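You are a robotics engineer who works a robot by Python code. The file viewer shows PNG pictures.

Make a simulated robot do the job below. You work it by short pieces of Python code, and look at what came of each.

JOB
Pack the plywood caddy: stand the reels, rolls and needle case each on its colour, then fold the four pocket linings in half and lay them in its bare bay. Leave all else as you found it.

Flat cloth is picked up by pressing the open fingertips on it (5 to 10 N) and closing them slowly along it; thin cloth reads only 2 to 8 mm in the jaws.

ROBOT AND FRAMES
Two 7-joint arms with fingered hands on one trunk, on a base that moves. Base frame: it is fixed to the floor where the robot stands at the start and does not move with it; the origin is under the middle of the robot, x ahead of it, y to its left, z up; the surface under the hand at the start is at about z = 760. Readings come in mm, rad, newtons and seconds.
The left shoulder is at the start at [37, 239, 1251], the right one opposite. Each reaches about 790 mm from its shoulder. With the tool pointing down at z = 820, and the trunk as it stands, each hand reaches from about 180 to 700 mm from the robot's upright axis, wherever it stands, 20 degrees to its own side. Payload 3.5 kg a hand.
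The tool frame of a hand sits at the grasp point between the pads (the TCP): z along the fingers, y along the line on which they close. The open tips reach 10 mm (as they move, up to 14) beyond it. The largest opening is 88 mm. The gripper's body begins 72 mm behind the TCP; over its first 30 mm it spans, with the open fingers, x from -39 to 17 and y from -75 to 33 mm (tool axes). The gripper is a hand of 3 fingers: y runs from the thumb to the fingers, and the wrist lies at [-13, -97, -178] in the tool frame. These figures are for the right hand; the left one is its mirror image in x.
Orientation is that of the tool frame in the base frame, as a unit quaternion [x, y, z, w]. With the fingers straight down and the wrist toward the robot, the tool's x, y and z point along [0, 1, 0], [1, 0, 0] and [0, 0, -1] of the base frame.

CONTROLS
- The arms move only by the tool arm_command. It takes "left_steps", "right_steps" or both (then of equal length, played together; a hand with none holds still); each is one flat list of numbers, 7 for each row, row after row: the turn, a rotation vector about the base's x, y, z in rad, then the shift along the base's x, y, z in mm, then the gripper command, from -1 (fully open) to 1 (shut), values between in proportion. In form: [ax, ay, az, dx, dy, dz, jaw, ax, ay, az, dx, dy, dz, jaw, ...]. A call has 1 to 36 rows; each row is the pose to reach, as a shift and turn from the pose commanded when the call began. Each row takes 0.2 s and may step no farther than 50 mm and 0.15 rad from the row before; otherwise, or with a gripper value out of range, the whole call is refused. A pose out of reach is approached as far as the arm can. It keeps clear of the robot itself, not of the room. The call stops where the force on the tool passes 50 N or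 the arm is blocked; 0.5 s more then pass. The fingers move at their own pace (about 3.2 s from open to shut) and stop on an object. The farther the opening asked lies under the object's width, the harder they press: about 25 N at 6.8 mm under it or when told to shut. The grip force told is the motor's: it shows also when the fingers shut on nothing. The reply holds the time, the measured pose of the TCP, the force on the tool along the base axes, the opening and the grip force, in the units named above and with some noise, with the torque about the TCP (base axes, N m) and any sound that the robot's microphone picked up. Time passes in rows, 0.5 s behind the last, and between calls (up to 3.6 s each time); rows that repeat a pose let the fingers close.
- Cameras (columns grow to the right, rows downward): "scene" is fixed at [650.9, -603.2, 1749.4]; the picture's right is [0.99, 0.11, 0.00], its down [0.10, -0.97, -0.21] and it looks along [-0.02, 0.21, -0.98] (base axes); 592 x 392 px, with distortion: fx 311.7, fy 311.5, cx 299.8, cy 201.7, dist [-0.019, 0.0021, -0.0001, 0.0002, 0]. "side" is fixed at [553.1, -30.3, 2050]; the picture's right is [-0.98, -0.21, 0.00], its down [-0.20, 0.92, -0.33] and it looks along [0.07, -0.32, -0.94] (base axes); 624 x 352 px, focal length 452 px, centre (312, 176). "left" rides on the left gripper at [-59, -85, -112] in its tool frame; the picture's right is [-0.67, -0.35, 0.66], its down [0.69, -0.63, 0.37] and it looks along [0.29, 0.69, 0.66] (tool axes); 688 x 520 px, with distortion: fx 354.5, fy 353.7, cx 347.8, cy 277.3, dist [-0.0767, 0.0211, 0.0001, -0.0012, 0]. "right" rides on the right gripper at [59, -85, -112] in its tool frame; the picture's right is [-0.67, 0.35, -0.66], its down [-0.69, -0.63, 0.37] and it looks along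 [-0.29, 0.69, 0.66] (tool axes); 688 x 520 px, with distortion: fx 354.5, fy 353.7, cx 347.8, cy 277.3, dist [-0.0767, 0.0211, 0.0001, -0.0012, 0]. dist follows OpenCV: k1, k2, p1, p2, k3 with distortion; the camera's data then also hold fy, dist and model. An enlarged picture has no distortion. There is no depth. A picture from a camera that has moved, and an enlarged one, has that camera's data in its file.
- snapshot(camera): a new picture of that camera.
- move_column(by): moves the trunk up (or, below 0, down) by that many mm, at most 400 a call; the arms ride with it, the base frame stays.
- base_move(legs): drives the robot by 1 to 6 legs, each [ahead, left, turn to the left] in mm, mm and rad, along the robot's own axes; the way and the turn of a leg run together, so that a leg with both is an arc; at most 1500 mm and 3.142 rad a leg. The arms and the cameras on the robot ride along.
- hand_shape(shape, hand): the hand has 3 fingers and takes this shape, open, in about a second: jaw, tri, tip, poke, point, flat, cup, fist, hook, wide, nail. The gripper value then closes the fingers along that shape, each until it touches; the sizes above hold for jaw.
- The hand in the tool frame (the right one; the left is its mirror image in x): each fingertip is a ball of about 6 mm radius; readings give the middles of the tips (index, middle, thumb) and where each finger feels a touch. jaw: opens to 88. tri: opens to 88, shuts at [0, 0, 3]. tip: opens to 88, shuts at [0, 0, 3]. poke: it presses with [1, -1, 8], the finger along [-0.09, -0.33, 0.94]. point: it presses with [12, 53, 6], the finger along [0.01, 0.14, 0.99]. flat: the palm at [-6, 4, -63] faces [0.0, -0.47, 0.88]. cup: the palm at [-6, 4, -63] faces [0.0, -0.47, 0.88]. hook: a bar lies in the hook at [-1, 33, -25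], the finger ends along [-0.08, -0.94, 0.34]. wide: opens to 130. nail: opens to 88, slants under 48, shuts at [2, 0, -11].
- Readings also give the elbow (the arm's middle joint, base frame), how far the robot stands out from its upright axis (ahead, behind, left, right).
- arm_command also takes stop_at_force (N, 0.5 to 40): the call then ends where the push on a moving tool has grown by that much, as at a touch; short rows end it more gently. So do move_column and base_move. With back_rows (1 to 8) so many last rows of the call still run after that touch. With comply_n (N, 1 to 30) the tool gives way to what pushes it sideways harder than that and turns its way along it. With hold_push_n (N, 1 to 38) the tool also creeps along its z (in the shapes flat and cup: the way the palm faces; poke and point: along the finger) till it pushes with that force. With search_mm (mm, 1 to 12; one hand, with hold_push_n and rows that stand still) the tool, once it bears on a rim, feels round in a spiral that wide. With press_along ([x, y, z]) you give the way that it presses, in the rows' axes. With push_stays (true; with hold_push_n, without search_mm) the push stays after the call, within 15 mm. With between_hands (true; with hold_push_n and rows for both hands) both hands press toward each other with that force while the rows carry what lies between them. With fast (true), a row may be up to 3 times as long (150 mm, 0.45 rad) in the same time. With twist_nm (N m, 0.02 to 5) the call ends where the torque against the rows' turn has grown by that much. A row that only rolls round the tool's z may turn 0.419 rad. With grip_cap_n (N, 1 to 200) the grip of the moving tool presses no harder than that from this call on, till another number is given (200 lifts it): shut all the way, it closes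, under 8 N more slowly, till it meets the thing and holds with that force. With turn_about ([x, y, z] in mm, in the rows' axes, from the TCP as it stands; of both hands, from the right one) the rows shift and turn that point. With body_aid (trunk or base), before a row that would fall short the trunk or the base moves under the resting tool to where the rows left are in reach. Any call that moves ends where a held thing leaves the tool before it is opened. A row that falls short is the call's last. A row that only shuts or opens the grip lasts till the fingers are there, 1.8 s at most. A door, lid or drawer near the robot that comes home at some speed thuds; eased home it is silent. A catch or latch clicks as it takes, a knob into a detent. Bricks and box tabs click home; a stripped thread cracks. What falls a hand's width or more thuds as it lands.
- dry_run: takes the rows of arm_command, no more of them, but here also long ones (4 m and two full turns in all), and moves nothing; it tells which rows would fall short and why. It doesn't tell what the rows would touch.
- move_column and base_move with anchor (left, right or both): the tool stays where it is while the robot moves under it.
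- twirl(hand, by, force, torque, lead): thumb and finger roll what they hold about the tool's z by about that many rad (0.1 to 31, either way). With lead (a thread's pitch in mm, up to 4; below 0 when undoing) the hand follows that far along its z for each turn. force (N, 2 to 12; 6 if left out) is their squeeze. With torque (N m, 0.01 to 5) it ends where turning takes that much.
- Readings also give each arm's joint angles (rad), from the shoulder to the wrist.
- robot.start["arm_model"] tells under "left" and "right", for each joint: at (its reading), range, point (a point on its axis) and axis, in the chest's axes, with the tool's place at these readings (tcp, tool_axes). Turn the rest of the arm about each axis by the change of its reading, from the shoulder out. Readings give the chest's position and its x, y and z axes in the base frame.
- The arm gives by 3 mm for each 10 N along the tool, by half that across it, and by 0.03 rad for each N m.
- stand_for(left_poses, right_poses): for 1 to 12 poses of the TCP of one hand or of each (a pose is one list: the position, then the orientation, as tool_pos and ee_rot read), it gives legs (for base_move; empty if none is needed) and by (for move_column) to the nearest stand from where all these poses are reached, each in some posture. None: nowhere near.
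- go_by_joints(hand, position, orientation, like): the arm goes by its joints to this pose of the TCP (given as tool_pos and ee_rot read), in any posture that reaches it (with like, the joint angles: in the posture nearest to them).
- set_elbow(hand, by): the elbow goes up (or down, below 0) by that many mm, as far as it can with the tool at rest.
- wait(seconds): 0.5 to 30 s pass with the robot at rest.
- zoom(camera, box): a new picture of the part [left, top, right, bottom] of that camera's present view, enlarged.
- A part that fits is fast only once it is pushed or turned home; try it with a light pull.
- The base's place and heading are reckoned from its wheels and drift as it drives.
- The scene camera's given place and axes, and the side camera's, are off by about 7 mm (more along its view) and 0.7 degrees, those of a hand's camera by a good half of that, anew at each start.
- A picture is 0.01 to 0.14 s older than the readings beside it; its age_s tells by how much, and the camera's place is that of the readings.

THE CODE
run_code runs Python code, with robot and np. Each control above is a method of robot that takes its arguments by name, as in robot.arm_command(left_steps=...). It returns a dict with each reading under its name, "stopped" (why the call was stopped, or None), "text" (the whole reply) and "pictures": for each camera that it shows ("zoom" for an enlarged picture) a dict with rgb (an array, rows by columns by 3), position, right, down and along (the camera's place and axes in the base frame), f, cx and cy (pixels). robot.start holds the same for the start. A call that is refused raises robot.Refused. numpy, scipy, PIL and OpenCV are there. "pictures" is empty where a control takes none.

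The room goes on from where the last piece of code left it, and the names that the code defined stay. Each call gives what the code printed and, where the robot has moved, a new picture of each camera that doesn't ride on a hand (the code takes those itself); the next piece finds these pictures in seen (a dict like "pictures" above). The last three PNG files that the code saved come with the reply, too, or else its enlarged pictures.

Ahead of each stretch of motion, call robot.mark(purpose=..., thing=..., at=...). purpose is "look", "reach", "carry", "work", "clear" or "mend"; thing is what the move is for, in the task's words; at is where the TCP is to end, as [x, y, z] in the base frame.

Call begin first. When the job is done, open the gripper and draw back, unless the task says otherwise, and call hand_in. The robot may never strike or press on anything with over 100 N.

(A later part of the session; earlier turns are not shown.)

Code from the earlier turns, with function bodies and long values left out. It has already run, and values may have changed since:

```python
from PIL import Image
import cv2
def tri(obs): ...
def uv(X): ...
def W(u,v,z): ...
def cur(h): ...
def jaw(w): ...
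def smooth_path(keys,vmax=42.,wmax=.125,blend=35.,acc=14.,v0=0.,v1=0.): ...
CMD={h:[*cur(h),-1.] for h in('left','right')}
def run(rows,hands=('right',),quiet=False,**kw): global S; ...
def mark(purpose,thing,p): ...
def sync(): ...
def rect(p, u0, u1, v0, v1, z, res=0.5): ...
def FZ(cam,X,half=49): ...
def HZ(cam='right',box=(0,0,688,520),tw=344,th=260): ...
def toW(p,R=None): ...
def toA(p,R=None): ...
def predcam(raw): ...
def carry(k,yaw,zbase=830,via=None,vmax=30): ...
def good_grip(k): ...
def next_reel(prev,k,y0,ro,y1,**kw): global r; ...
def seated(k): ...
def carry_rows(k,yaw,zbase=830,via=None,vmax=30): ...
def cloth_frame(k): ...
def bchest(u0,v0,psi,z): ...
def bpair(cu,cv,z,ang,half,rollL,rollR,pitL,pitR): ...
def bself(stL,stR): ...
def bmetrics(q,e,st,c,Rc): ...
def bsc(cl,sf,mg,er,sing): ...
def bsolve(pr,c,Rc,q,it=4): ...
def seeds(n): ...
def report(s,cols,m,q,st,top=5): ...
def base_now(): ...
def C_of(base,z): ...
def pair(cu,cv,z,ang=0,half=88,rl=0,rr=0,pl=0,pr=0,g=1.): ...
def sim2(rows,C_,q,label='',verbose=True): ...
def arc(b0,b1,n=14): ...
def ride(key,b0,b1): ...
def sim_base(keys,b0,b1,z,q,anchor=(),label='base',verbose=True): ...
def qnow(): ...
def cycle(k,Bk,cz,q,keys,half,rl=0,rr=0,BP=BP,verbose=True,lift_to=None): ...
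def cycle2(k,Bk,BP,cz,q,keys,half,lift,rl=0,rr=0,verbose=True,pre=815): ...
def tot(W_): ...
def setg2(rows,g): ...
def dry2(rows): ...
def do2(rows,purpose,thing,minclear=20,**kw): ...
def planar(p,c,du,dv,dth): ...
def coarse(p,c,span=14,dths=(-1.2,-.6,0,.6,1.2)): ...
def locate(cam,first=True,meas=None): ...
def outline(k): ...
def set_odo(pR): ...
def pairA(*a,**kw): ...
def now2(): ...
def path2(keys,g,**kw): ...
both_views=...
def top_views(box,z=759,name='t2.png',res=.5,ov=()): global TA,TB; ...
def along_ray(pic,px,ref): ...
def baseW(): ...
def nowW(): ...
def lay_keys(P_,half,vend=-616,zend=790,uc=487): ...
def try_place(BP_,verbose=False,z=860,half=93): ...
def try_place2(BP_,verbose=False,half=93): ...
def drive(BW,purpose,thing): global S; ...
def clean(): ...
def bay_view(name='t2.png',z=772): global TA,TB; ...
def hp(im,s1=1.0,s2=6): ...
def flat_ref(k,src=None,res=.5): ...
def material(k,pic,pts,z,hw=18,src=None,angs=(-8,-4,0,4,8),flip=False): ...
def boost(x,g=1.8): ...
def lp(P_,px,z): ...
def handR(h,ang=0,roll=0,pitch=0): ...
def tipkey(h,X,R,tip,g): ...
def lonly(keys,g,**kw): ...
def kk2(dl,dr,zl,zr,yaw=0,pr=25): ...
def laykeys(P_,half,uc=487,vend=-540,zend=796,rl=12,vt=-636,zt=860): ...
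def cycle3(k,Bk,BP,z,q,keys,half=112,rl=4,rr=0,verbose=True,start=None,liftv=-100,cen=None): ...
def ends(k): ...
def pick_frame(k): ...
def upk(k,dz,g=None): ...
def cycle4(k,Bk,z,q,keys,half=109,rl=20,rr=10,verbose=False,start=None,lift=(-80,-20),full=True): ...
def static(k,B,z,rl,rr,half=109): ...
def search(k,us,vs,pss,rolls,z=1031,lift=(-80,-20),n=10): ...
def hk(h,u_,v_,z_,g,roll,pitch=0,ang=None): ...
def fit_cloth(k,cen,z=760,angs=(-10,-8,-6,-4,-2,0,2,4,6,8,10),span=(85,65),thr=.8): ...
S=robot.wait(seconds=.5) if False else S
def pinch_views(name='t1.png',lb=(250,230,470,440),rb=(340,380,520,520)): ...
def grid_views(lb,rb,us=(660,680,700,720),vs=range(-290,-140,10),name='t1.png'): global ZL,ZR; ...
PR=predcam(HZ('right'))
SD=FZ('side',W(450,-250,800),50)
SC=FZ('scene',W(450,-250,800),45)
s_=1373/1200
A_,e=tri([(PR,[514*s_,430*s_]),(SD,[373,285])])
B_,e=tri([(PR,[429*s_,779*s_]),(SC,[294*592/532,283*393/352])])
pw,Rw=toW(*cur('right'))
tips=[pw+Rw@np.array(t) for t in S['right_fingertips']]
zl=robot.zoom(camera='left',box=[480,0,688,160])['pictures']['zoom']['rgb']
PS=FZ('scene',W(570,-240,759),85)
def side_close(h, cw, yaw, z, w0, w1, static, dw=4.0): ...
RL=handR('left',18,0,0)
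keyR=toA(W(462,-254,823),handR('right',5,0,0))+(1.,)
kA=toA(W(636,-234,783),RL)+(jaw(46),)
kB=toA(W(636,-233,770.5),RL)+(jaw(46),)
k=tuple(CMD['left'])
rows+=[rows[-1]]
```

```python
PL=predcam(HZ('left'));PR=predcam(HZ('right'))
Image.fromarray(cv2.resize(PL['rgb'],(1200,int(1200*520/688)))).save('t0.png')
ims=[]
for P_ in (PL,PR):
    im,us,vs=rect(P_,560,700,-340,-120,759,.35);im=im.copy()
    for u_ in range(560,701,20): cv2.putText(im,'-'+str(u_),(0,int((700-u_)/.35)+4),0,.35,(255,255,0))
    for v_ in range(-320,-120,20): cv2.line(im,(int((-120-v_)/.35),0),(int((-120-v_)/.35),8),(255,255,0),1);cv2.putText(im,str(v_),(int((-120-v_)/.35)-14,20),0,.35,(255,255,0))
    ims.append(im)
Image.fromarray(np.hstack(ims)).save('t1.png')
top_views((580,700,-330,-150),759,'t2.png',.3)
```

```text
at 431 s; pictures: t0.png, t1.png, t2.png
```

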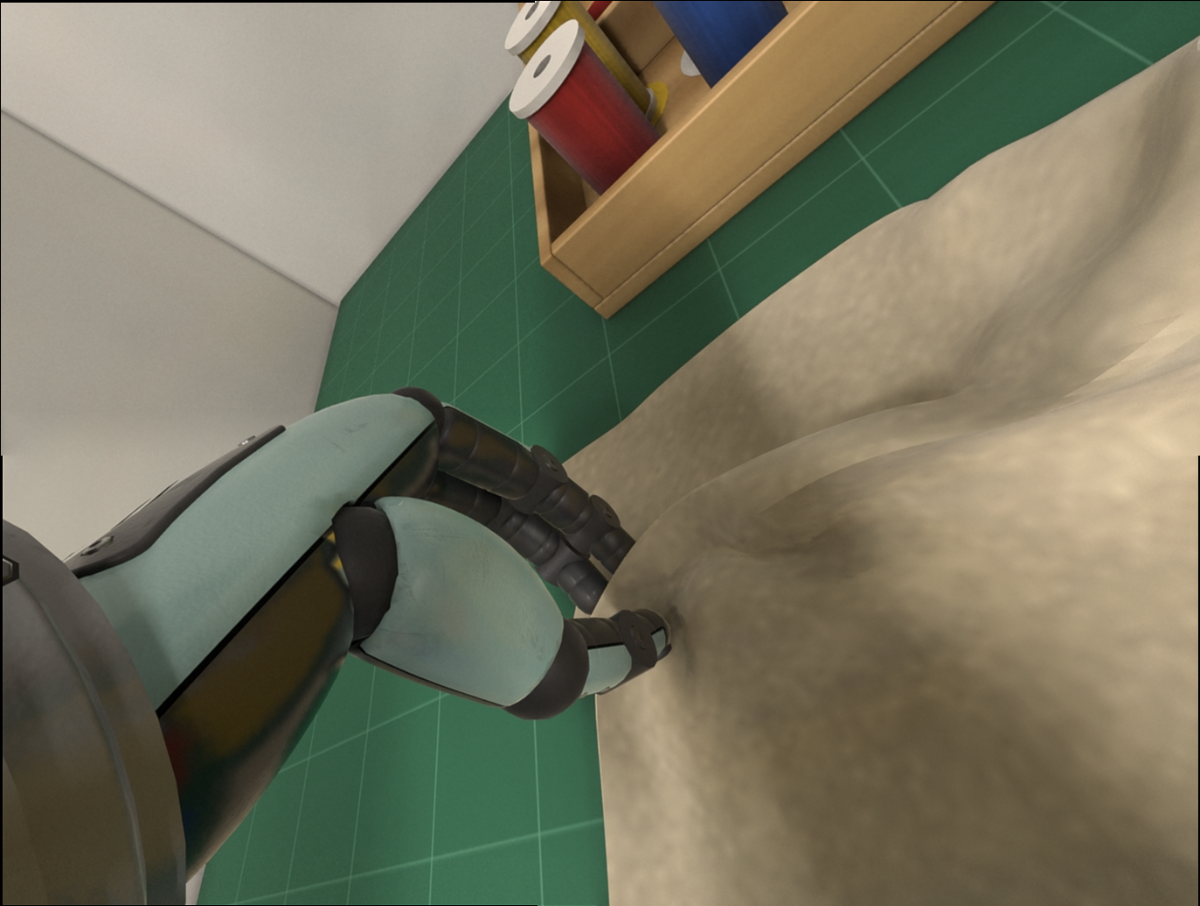

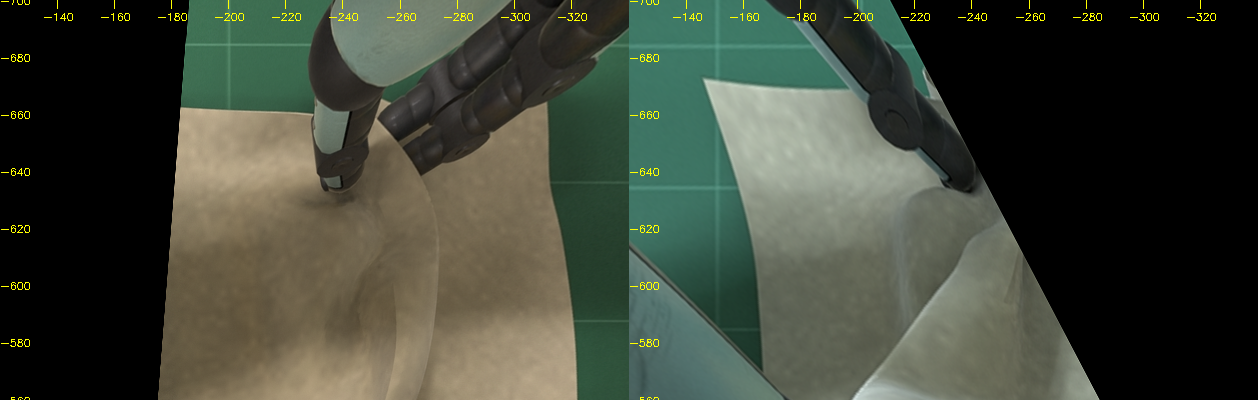

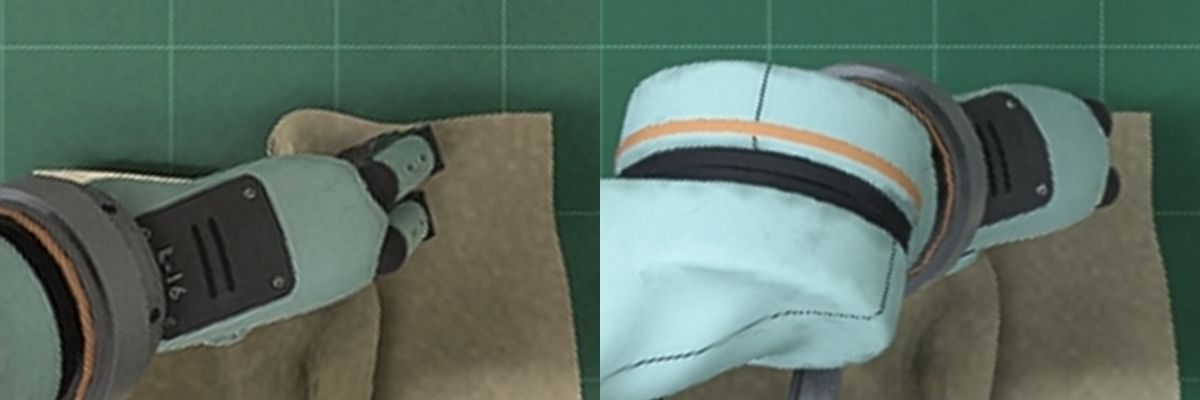

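```python
k=tuple(CMD['left']);pw=uv(toW(k[0]))
a=np.radians(18);n=np.array([-np.sin(a),np.cos(a)]);R=handR('left',18,0,0)
rows=[[k]]+[[toA(W(*(pw[:2]+n*(w-18)/2),pw[2]),R)+(jaw(w),)] for w in (22,26,30,34,38,41)]
rows+=[rows[-1]]
mark('work','beige pocket lining',rows[-1][0][0])
r=run(rows,('left',),hold_push_n=9)
print(uv(toW(cur('left')[0])))
grid_views((270,230,500,440),(380,400,520,520),us=(620,640,660));top_views((560,720,-340,-130),759,'t2.png',.35)
```

```text
t=433.6 stopped=None
 left tcp(uvz) [ 635.6 -249.7  769.8] cmd [ 635.6 -249.7  769.8] F(uvz) [ 0.6 -1.9 12.2] gap 43.0 grip 15.2 elbow [496.8 101.1 888. ] q [0.93, 0.923, -0.503, 1.796, 1.557, -1.403, 0.339] tips [[-5.2, 26.6, 2.8], [9.1, 28.2, 2.8], [0.0, -27.6, 2.4]]
  >> left joints allow a turn about the tool's z of: [2.094, -1.571]
[ 636.6 -236.6  768.7]
at 435 s; pictures: scene, side, t1.png, t2.png
```

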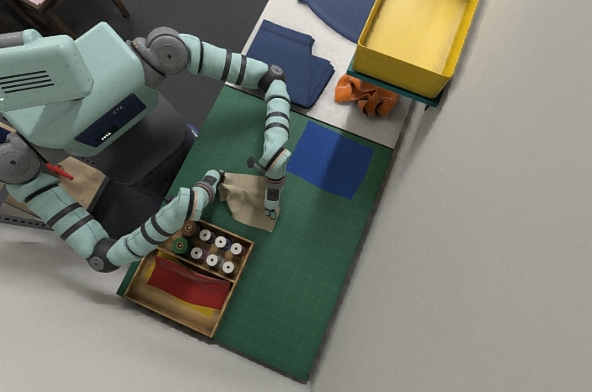

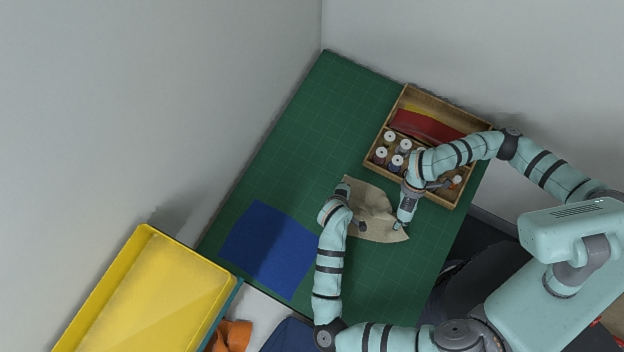

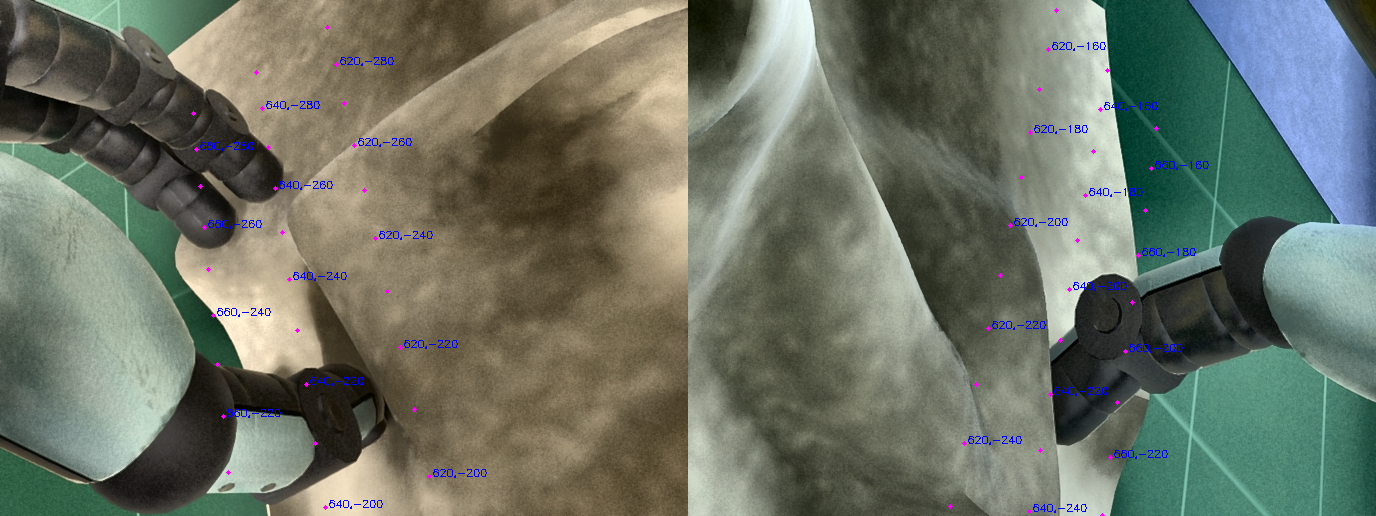

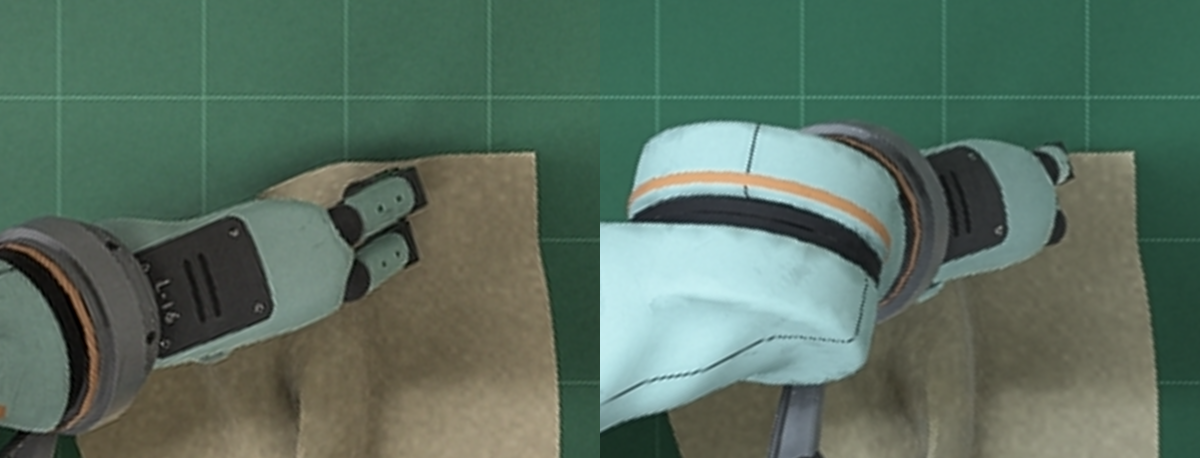

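```python
k=tuple(CMD['left']);kR=tuple(CMD['right'])
keyR=toA(W(453,-254,828),handR('right',5,0,0))+(1.,)
rows=smooth_path([now2(),[upk(k,9),kR],[upk(k,13,jaw(38)),keyR]],vmax=6)
r=do2(rows,'reach','beige pocket lining',minclear=15);sync()
print(uv(toW(cur('left')[0])))
def edge_views(box=(560,700,-340,-120),res=.35,name='t1.png',z=759):
    global PL,PR
    PL=predcam(HZ('left'));PR=predcam(HZ('right'));ims=[]
    for P_ in (PL,PR):
        im=rect(P_,*box,z,res)[0].copy()
        for u_ in range(int(box[0]),int(box[1])+1,20): cv2.putText(im,'-'+str(u_),(0,int((box[1]-u_)/res)+4),0,.35,(255,255,0))
        for v_ in range(int(box[2]),int(box[3]),20): x_=int((box[3]-v_)/res);cv2.line(im,(x_,0),(x_,8),(255,255,0),1);cv2.putText(im,str(v_),(x_-14,20),0,.35,(255,255,0))
        ims.append(im)
    Image.fromarray(np.hstack(ims)).save(name)
edge_views();top_views((380,760,-400,-60),759,'t2.png',.6)
```

```text
reach    n 4 cl 25 self 59 mg 0.71 er 0.0 sg 0.94 v 0.02 L [0.96, 0.93, -0.51, 1.8, 1.58, -1.43, 0.36] [503. 101. 893.] R [1.4, 0.42, -0.86, 1.72, 2.08, -1.7, -0.12] [ 291. -564.  916.]
t=439.6 stopped=None
 left tcp(uvz) [ 635.5 -248.2  776.7] cmd [ 635.6 -249.7  782.8] F(uvz) [ 0.7  1.1 -0.3] gap 37.4 grip 0.2 elbow [499.4 103.  893. ] q [0.942, 0.937, -0.503, 1.812, 1.574, -1.419, 0.36] tips [[-4.8, 25.0, 3.0], [9.0, 25.2, 4.5], [0.1, -25.9, 2.6]]
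 right tcp(uvz) [ 451.6 -263.1  828.8] cmd [ 451.6 -262.6  829.1] F(uvz) [ 1.9  1.  -0.4] gap 3.8 grip 24.6 elbow [ 289.4 -564.9  917. ] q [1.401, 0.415, -0.866, 1.733, 2.077, -1.696, -0.112] tips [[4.5, 2.0, 2.2], [-8.9, 16.5, 3.6], [-2.3, 9.5, -3.0]]
  >> left joints allow a turn about the tool's z of: [1.92, -1.571]
  >> right joints allow a turn about the tool's z of: [2.269, -1.047]
[ 636.4 -235.1  775.6]
at 440 s; pictures: scene, side, t1.png, t2.png
```

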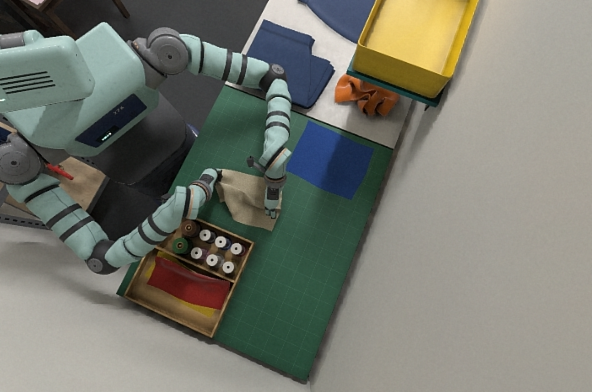

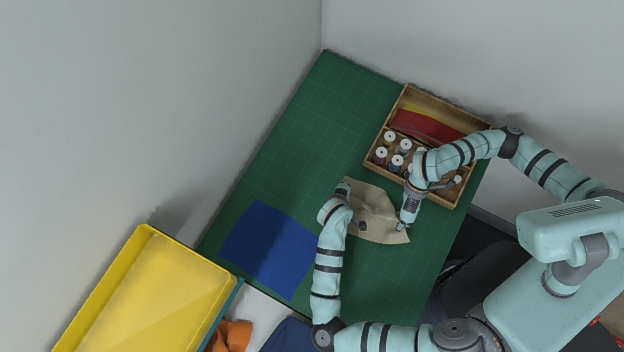

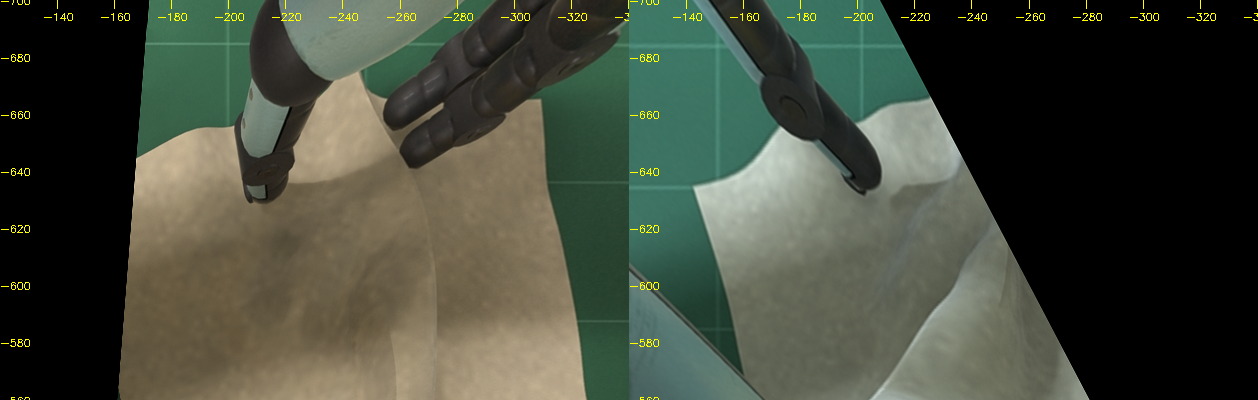

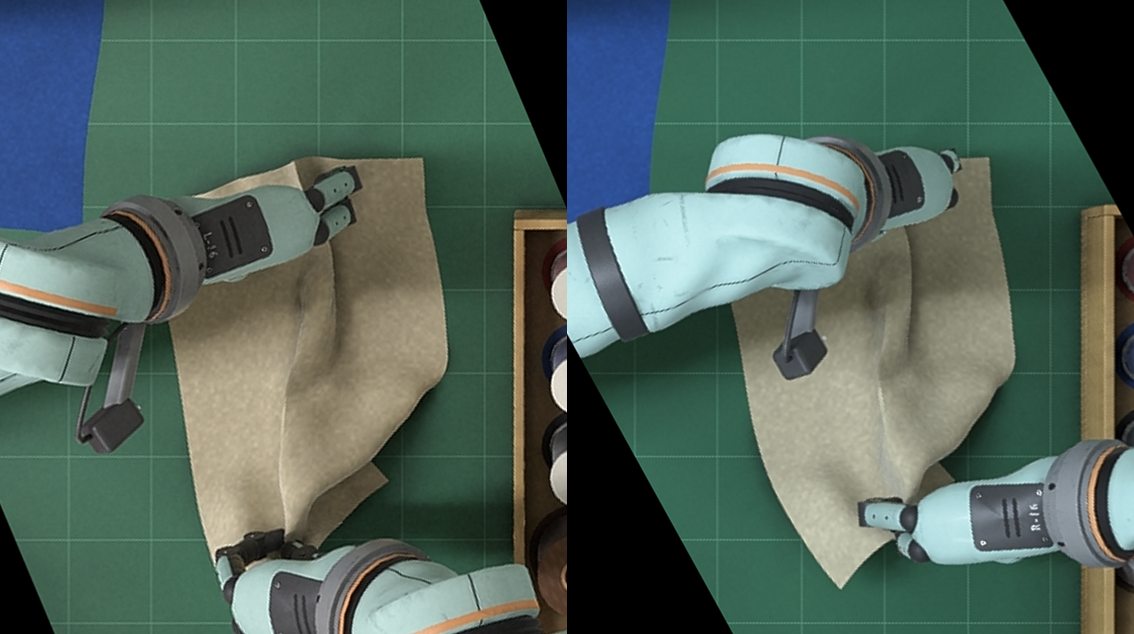

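```python
RL=handR('left',16,0,0);c0=(637,-233)
kB=toA(W(*c0,770.5),RL)+(jaw(40),)
mark('reach','beige pocket lining',kB[0])
r=run([[kB]],('left',),quiet=True)
rows=[[kB]]*3+side_close('left',c0,16,770.5,40,12,-.45)
rows+=[rows[-1]]
mark('work','beige pocket lining',rows[-1][0][0])
r=run(rows,('left',),hold_push_n=9)
print(uv(toW(cur('left')[0])))
grid_views((270,230,500,440),(380,400,520,520),us=(620,640,660));top_views((560,720,-340,-130),759,'t2.png',.35)
```

```text
t=443.7 stopped=None
 left tcp(uvz) [ 637.9 -253.5  769. ] cmd [ 637.9 -253.5  769. ] F(uvz) [1.3 0.1 8.1] gap 9.4 grip 5.3 elbow [499.2  96.6 889. ] q [0.948, 0.913, -0.51, 1.766, 1.592, -1.403, 0.276] tips [[-4.6, 8.8, 1.9], [8.4, 9.6, 2.3], [0.5, -4.2, -0.3]]
  >> left joints allow a turn about the tool's z of: [2.094, -1.745]
[ 639.  -240.4  767.9]
at 444 s; pictures: scene, side, t1.png, t2.png
```

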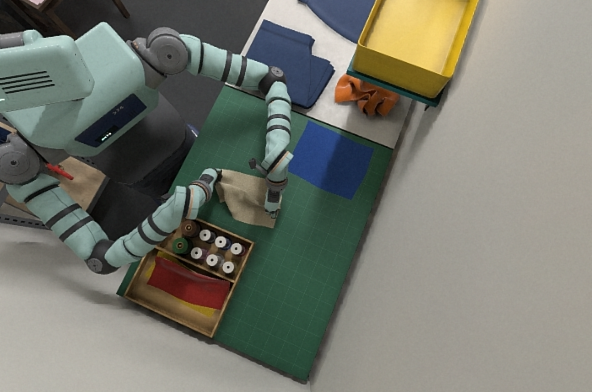

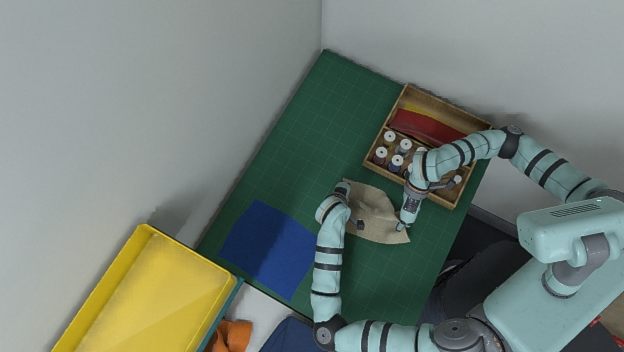

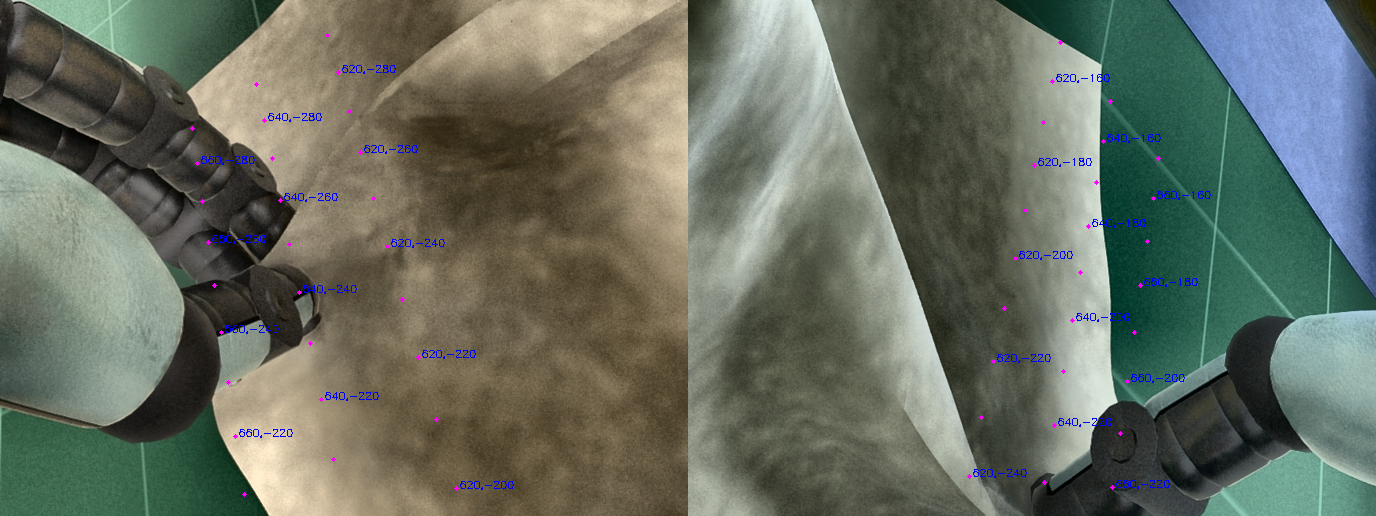

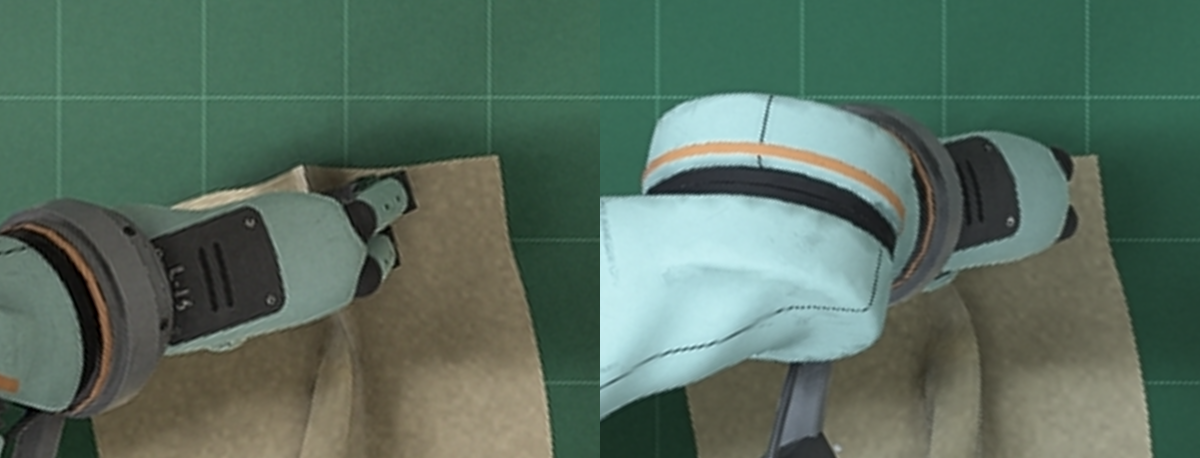

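```python
k=tuple(CMD['left']);pw=uv(toW(k[0]))
print(uv(W(0,0,0)+handR('left',16,2,0)@np.array([0,-25,0])),uv(handR('left',16,0,0)@np.array([0,-25,0])))
a=np.radians(16);n=np.array([-np.sin(a),np.cos(a)]);R=handR('left',16,2,0)
rows=[[upk(k,9,jaw(12))]]+[[toA(W(*(pw[:2]+n*(w-10)/2),pw[2]+12),R)+(jaw(w),)] for w in (16,22,28,34,40,42)]
mark('mend','beige pocket lining',rows[-1][0][0])
r=run(rows,('left',));sync()
print(uv(toW(cur('left')[0])))
edge_views();top_views((560,720,-340,-130),759,'t2.png',.35)
```

```text
[-6.9 24.  -0. ] [-6.9 24.   0. ]
t=445.6 stopped=None
 left tcp(uvz) [ 634.2 -236.9  776.1] cmd [ 633.9 -238.   781. ] F(uvz) [-0.3  0.3  0.1] gap 40.9 grip 0.0 elbow [496.3 113.5 895. ] q [0.92, 0.97, -0.497, 1.847, 1.574, -1.41, 0.311] tips [[-5.2, 26.9, 3.2], [8.8, 27.1, 3.7], [0.0, -27.5, 2.0]]
  >> left joints allow a turn about the tool's z of: [2.094, -1.571]
[ 634.9 -223.8  775. ]
at 446 s; pictures: scene, side, t1.png, t2.png
```

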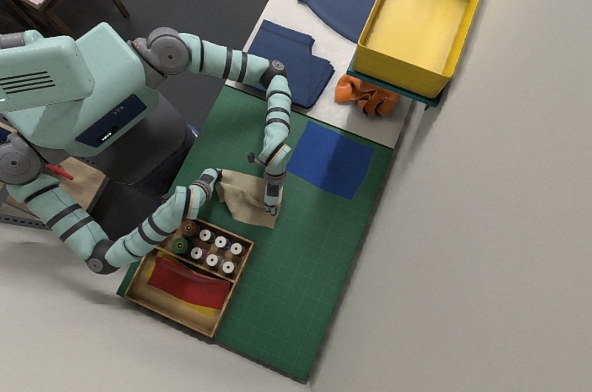

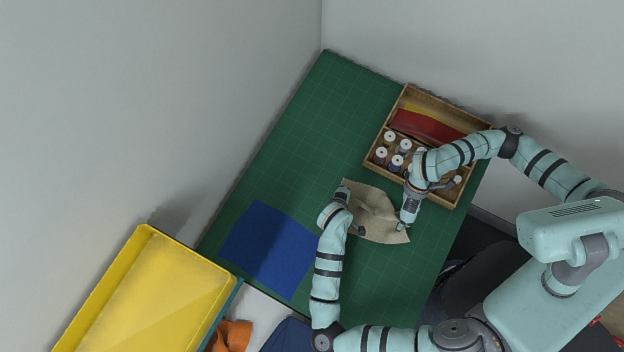

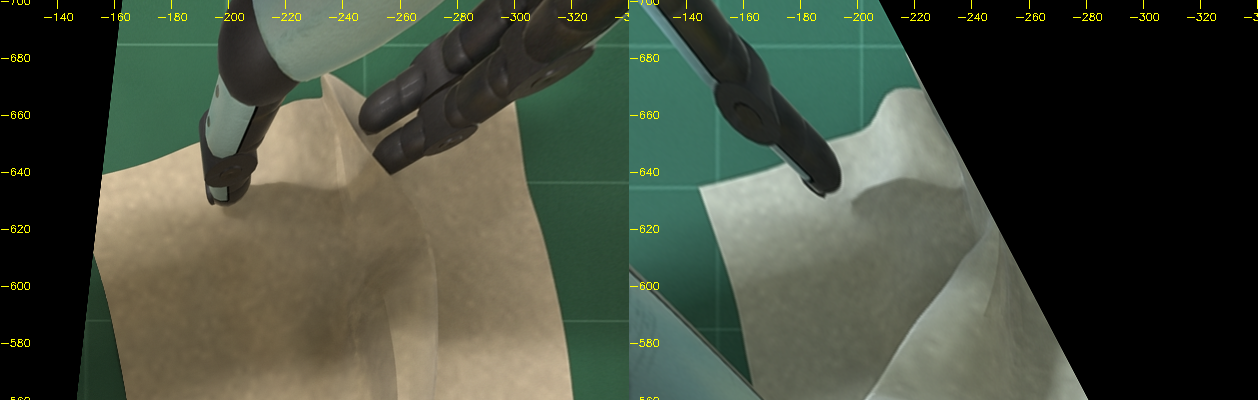

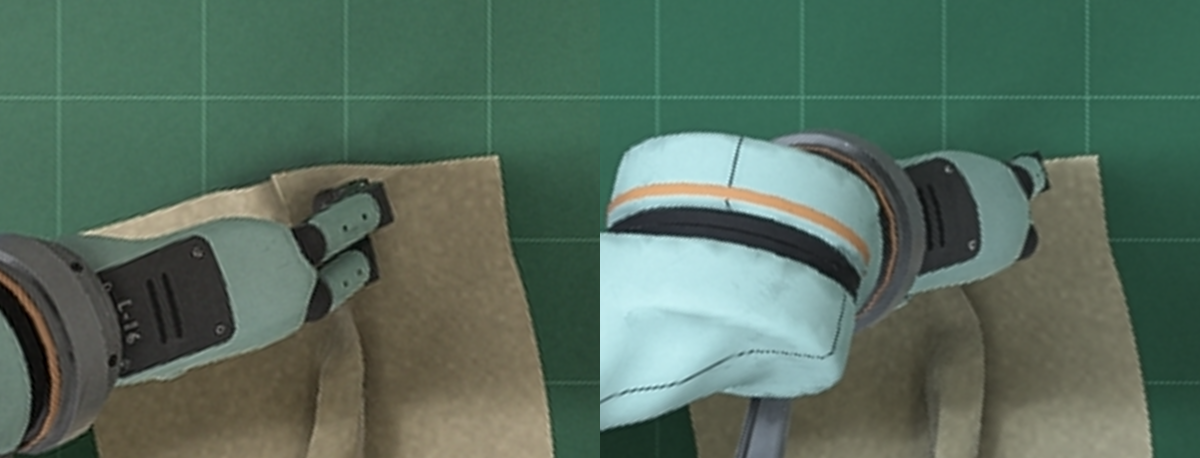

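```python
print(uv(handR('left',16,0,2)@np.array([0,-25,0])))
def side_close(h,cw,yaw,z,w0,w1,static,dw=4.,pitch=0):
    a=np.radians(yaw);n=np.array([-np.sin(a),np.cos(a)]);R=handR(h,yaw,0,pitch);N=int(np.ceil(abs(w0-w1)/dw));rows=[]
    for w in np.linspace(w0,w1,N+1)[1:]:
        c=np.array(cw)+static*n*(w0-w)/2;rows.append([toA(W(c[0],c[1],z),R)+(jaw(w),)])
    return rows
sg=2. if (handR('left',16,0,2)@np.array([0,-25,0]))[2]<0 else -2.
c0=(635.5,-227);kB=toA(W(*c0,770.5),handR('left',16,0,sg))+(jaw(38),)
mark('work','beige pocket lining',kB[0])
r=run([[upk(kB,2)],[kB]],('left',),quiet=True)
rows=[[kB]]*3+side_close('left',c0,16,770.5,38,16,-1,pitch=sg)
rows+=[rows[-1]]
r=run(rows,('left',),hold_push_n=9)
print(uv(toW(cur('left')[0])),S['left_wrist_torque'])
edge_views();grid_views((270,230,500,440),(380,400,520,520),us=(620,640,660),name='t0.png');top_views((560,720,-340,-130),759,'t2.png',.35)
```

```text
[-6.9 24.  -0.9]
t=448.8 stopped=None
 left tcp(uvz) [ 636.5 -251.2  769.5] cmd [ 636.5 -251.2  769.5] F(uvz) [-1.2  1.6  8.9] gap 12.9 grip 1.1 elbow [495.  103.7 886. ] q [0.918, 0.925, -0.494, 1.789, 1.573, -1.363, 0.264] tips [[-4.7, 8.5, 2.3], [8.9, 10.7, 1.8], [-1.5, -10.0, 1.1]]
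  >> left joints allow a turn about the tool's z of: [4.363, -1.571]
[ 637.5 -238.1  768.4] [0.01, -0.03, -0.05]
at 449 s; pictures: scene, side, t1.png, t0.png, t2.png
```

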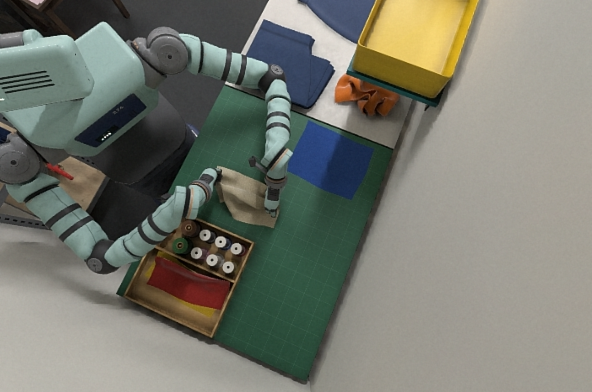

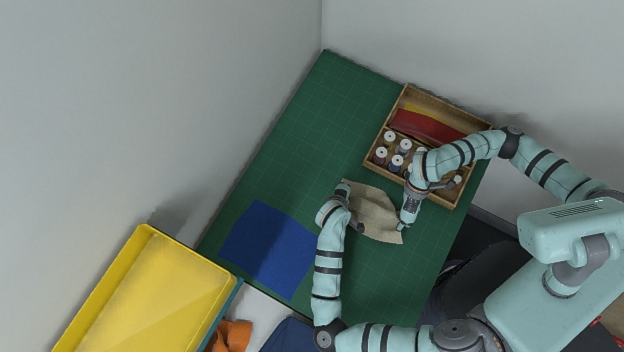

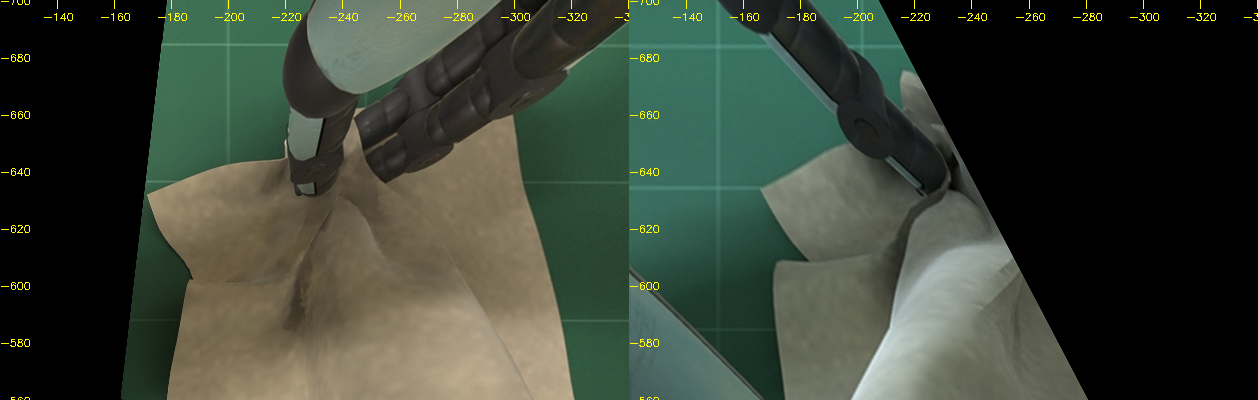

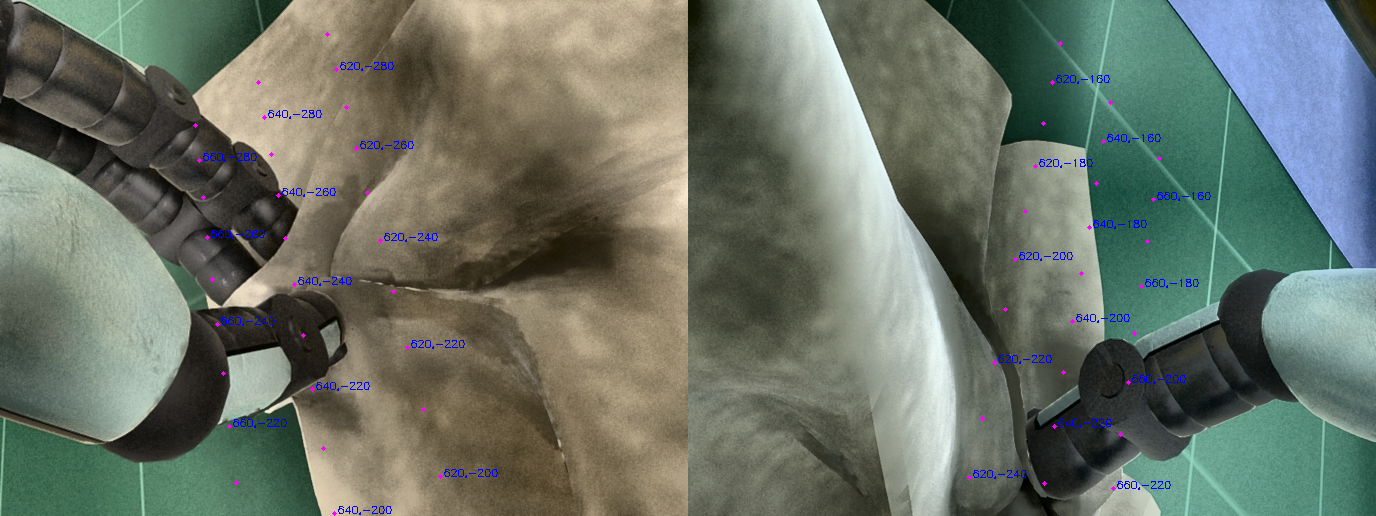

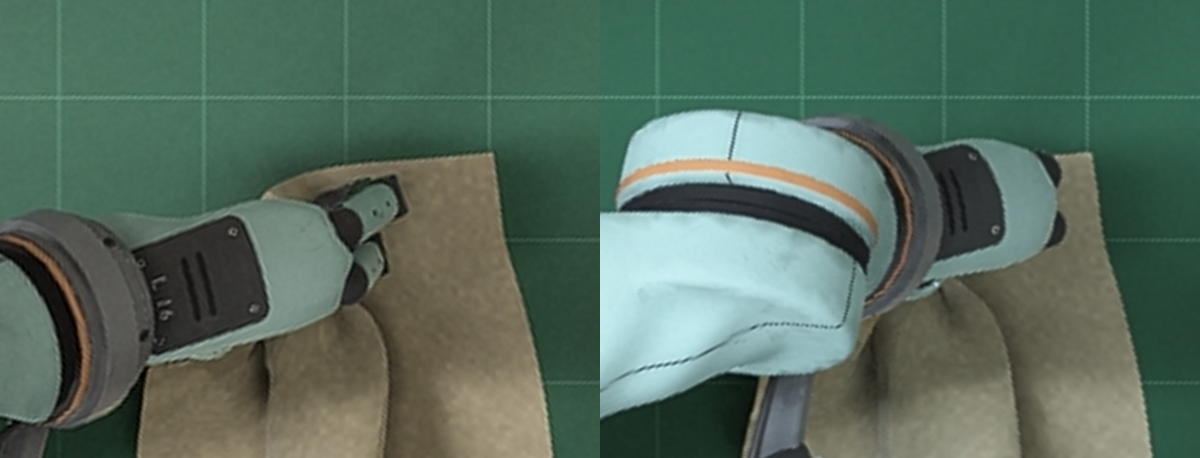

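```python
k=tuple(CMD['left'])
mark('work','beige pocket lining',k[0])
r=run([[upk(k,0,1.)],[upk(k,0,1.)]],('left',),hold_push_n=6)
k=tuple(CMD['left'])
rows=[[upk(k,d_,1.)] for d_ in (6,14,22,30,36)]
mark('carry','beige pocket lining',rows[-1][0][0])
r=run(rows,('left',));sync()
print(uv(toW(cur('left')[0])))
both_views('t1.png');top_views((380,760,-400,-60),759,'t2.png',.6)
```

```text
t=449.8 stopped=None
 left tcp(uvz) [ 637.2 -251.2  770. ] cmd [ 637.2 -251.2  770. ] F(uvz) [1.1 0.3 5.9] gap 6.6 grip 25.1 elbow [495.  103.7 887. ] q [0.92, 0.927, -0.492, 1.792, 1.573, -1.363, 0.265] tips [[-6.5, 6.9, 2.1], [8.0, 7.4, 1.9], [-1.2, -4.8, -0.2]]
  >> left_mean force: [0.75, 1.56, 6.92]
  >> right_mean force: [0.41, -0.14, -0.81]
  >> left joints allow a turn about the tool's z of: [2.094, -1.571]
t=451.3 stopped=None
 left tcp(uvz) [ 637.1 -250.1  803.8] cmd [ 637.2 -251.2  806. ] F(uvz) [-1.3 -0.9 -0.2] gap 2.8 grip 24.9 elbow [504.9 105.6 907. ] q [0.979, 0.974, -0.487, 1.824, 1.648, -1.415, 0.326] tips [[-4.1, 6.5, 3.6], [9.7, 6.2, 3.0], [0.7, -4.7, 1.5]]
  >> left joints allow a turn about the tool's z of: [1.745, -1.745]
[ 638.1 -237.   802.7]
at 452 s; pictures: scene, side, t1.png, t2.png
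```

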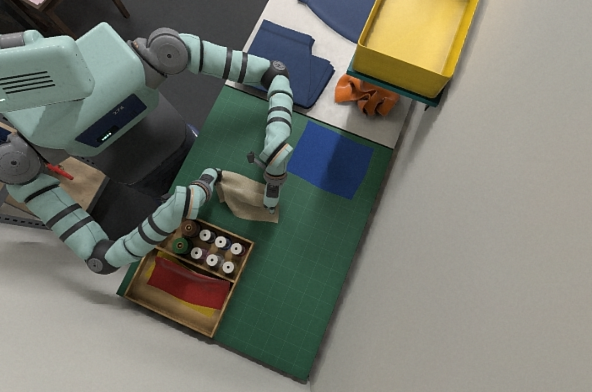

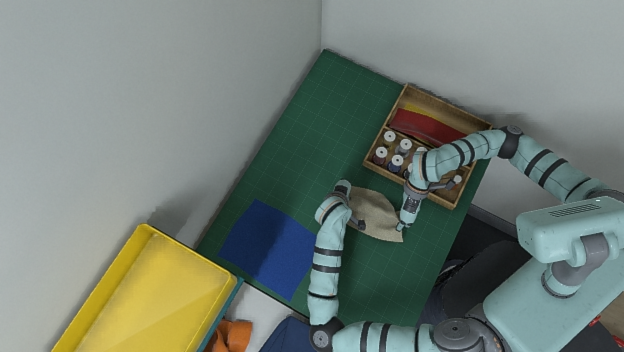

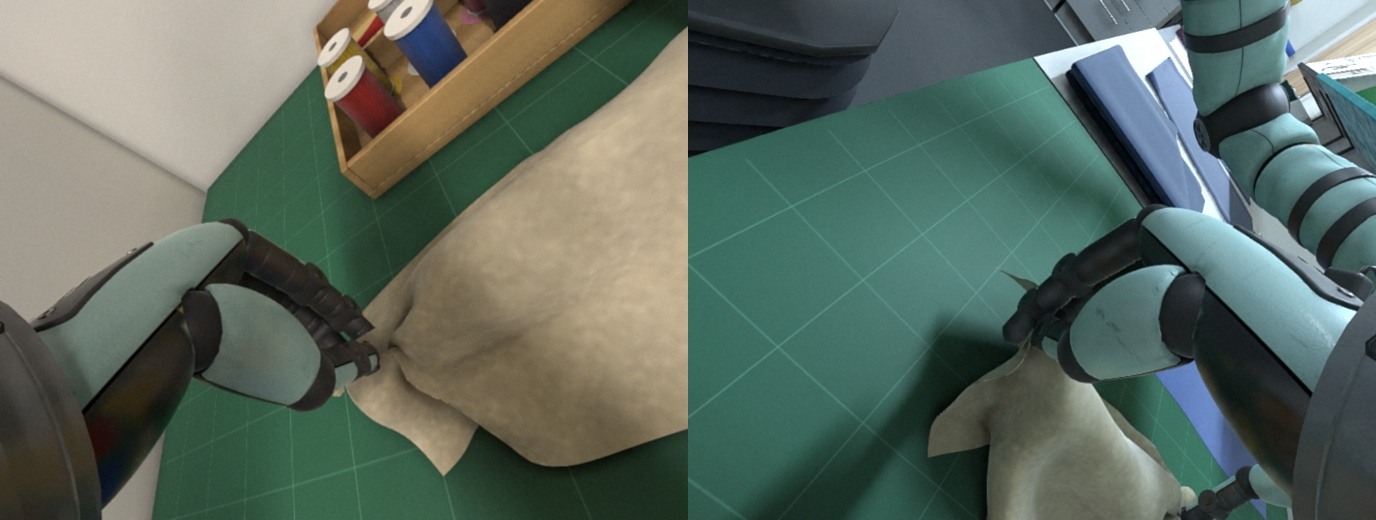

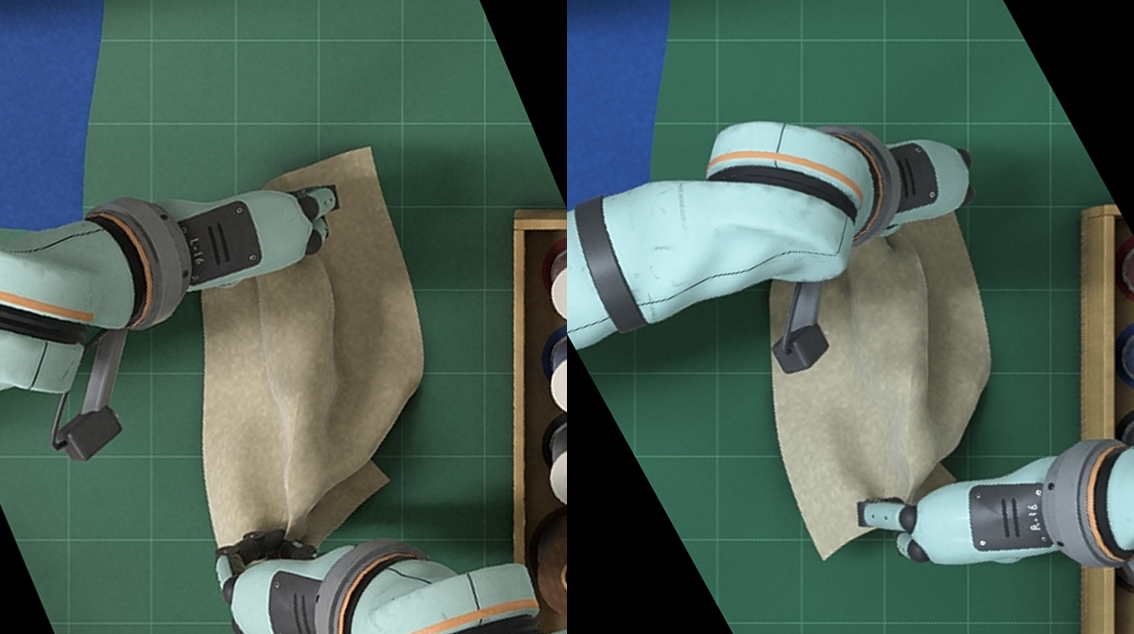

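```python
def K(h,u_,v_,z_,yaw,g=1.,roll=0,pitch=0): return toA(W(u_,v_,z_),handR(h,yaw,roll,pitch))+(g,)
keys=[[K('left',664,-233,808,10),K('right',460,-248,824,4)],[K('left',690,-226,810,5),K('right',487,-230,800,2)],[K('left',700,-222,808,2),K('right',498,-214,774,0)]]
rows=path2(keys,1.,vmax=12)
r=do2(rows,'mend','beige pocket lining')
both_views('t1.png');top_views((420,800,-400,-60),759,'t2.png',.6)
```

```text
mend     n 9 cl 31 self 82 mg 0.63 er 0.0 sg 0.91 v 0.08 L [1.13, 0.9, -0.48, 1.42, 1.94, -1.57, -0.15] [527.  70. 920.] R [1.36, 0.23, -0.9, 1.46, 1.88, -1.6, -0.22] [ 303. -513.  892.]
t=458.3 stopped=None
 left tcp(uvz) [ 699.3 -237.4  808.7] cmd [ 699.4 -236.6  809.1] F(uvz) [-0.3  0.4  0.1] gap 0.0 grip 25.2 elbow [522.4  71.2 923. ] q [1.122, 0.909, -0.476, 1.422, 1.944, -1.569, -0.147] tips [[-5.5, 4.1, 3.0], [12.3, 3.1, 2.7], [-1.2, -5.3, 1.9]]
 right tcp(uvz) [ 497.7 -223.5  775.2] cmd [ 497.6 -223.7  775.1] F(uvz) [0.5 0.8 0.3] gap 4.2 grip 24.8 elbow [ 300.9 -512.3  892. ] q [1.367, 0.223, -0.892, 1.463, 1.88, -1.611, -0.206] tips [[4.5, 2.0, 2.2], [-8.9, 16.5, 3.6], [-2.3, 9.5, -3.0]]
  >> left joints allow a turn about the tool's z of: [1.222, -2.269]
  >> right joints allow a turn about the tool's z of: [2.094, -1.222]
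at 458 s; pictures: scene, side, t1.png, t2.png
```

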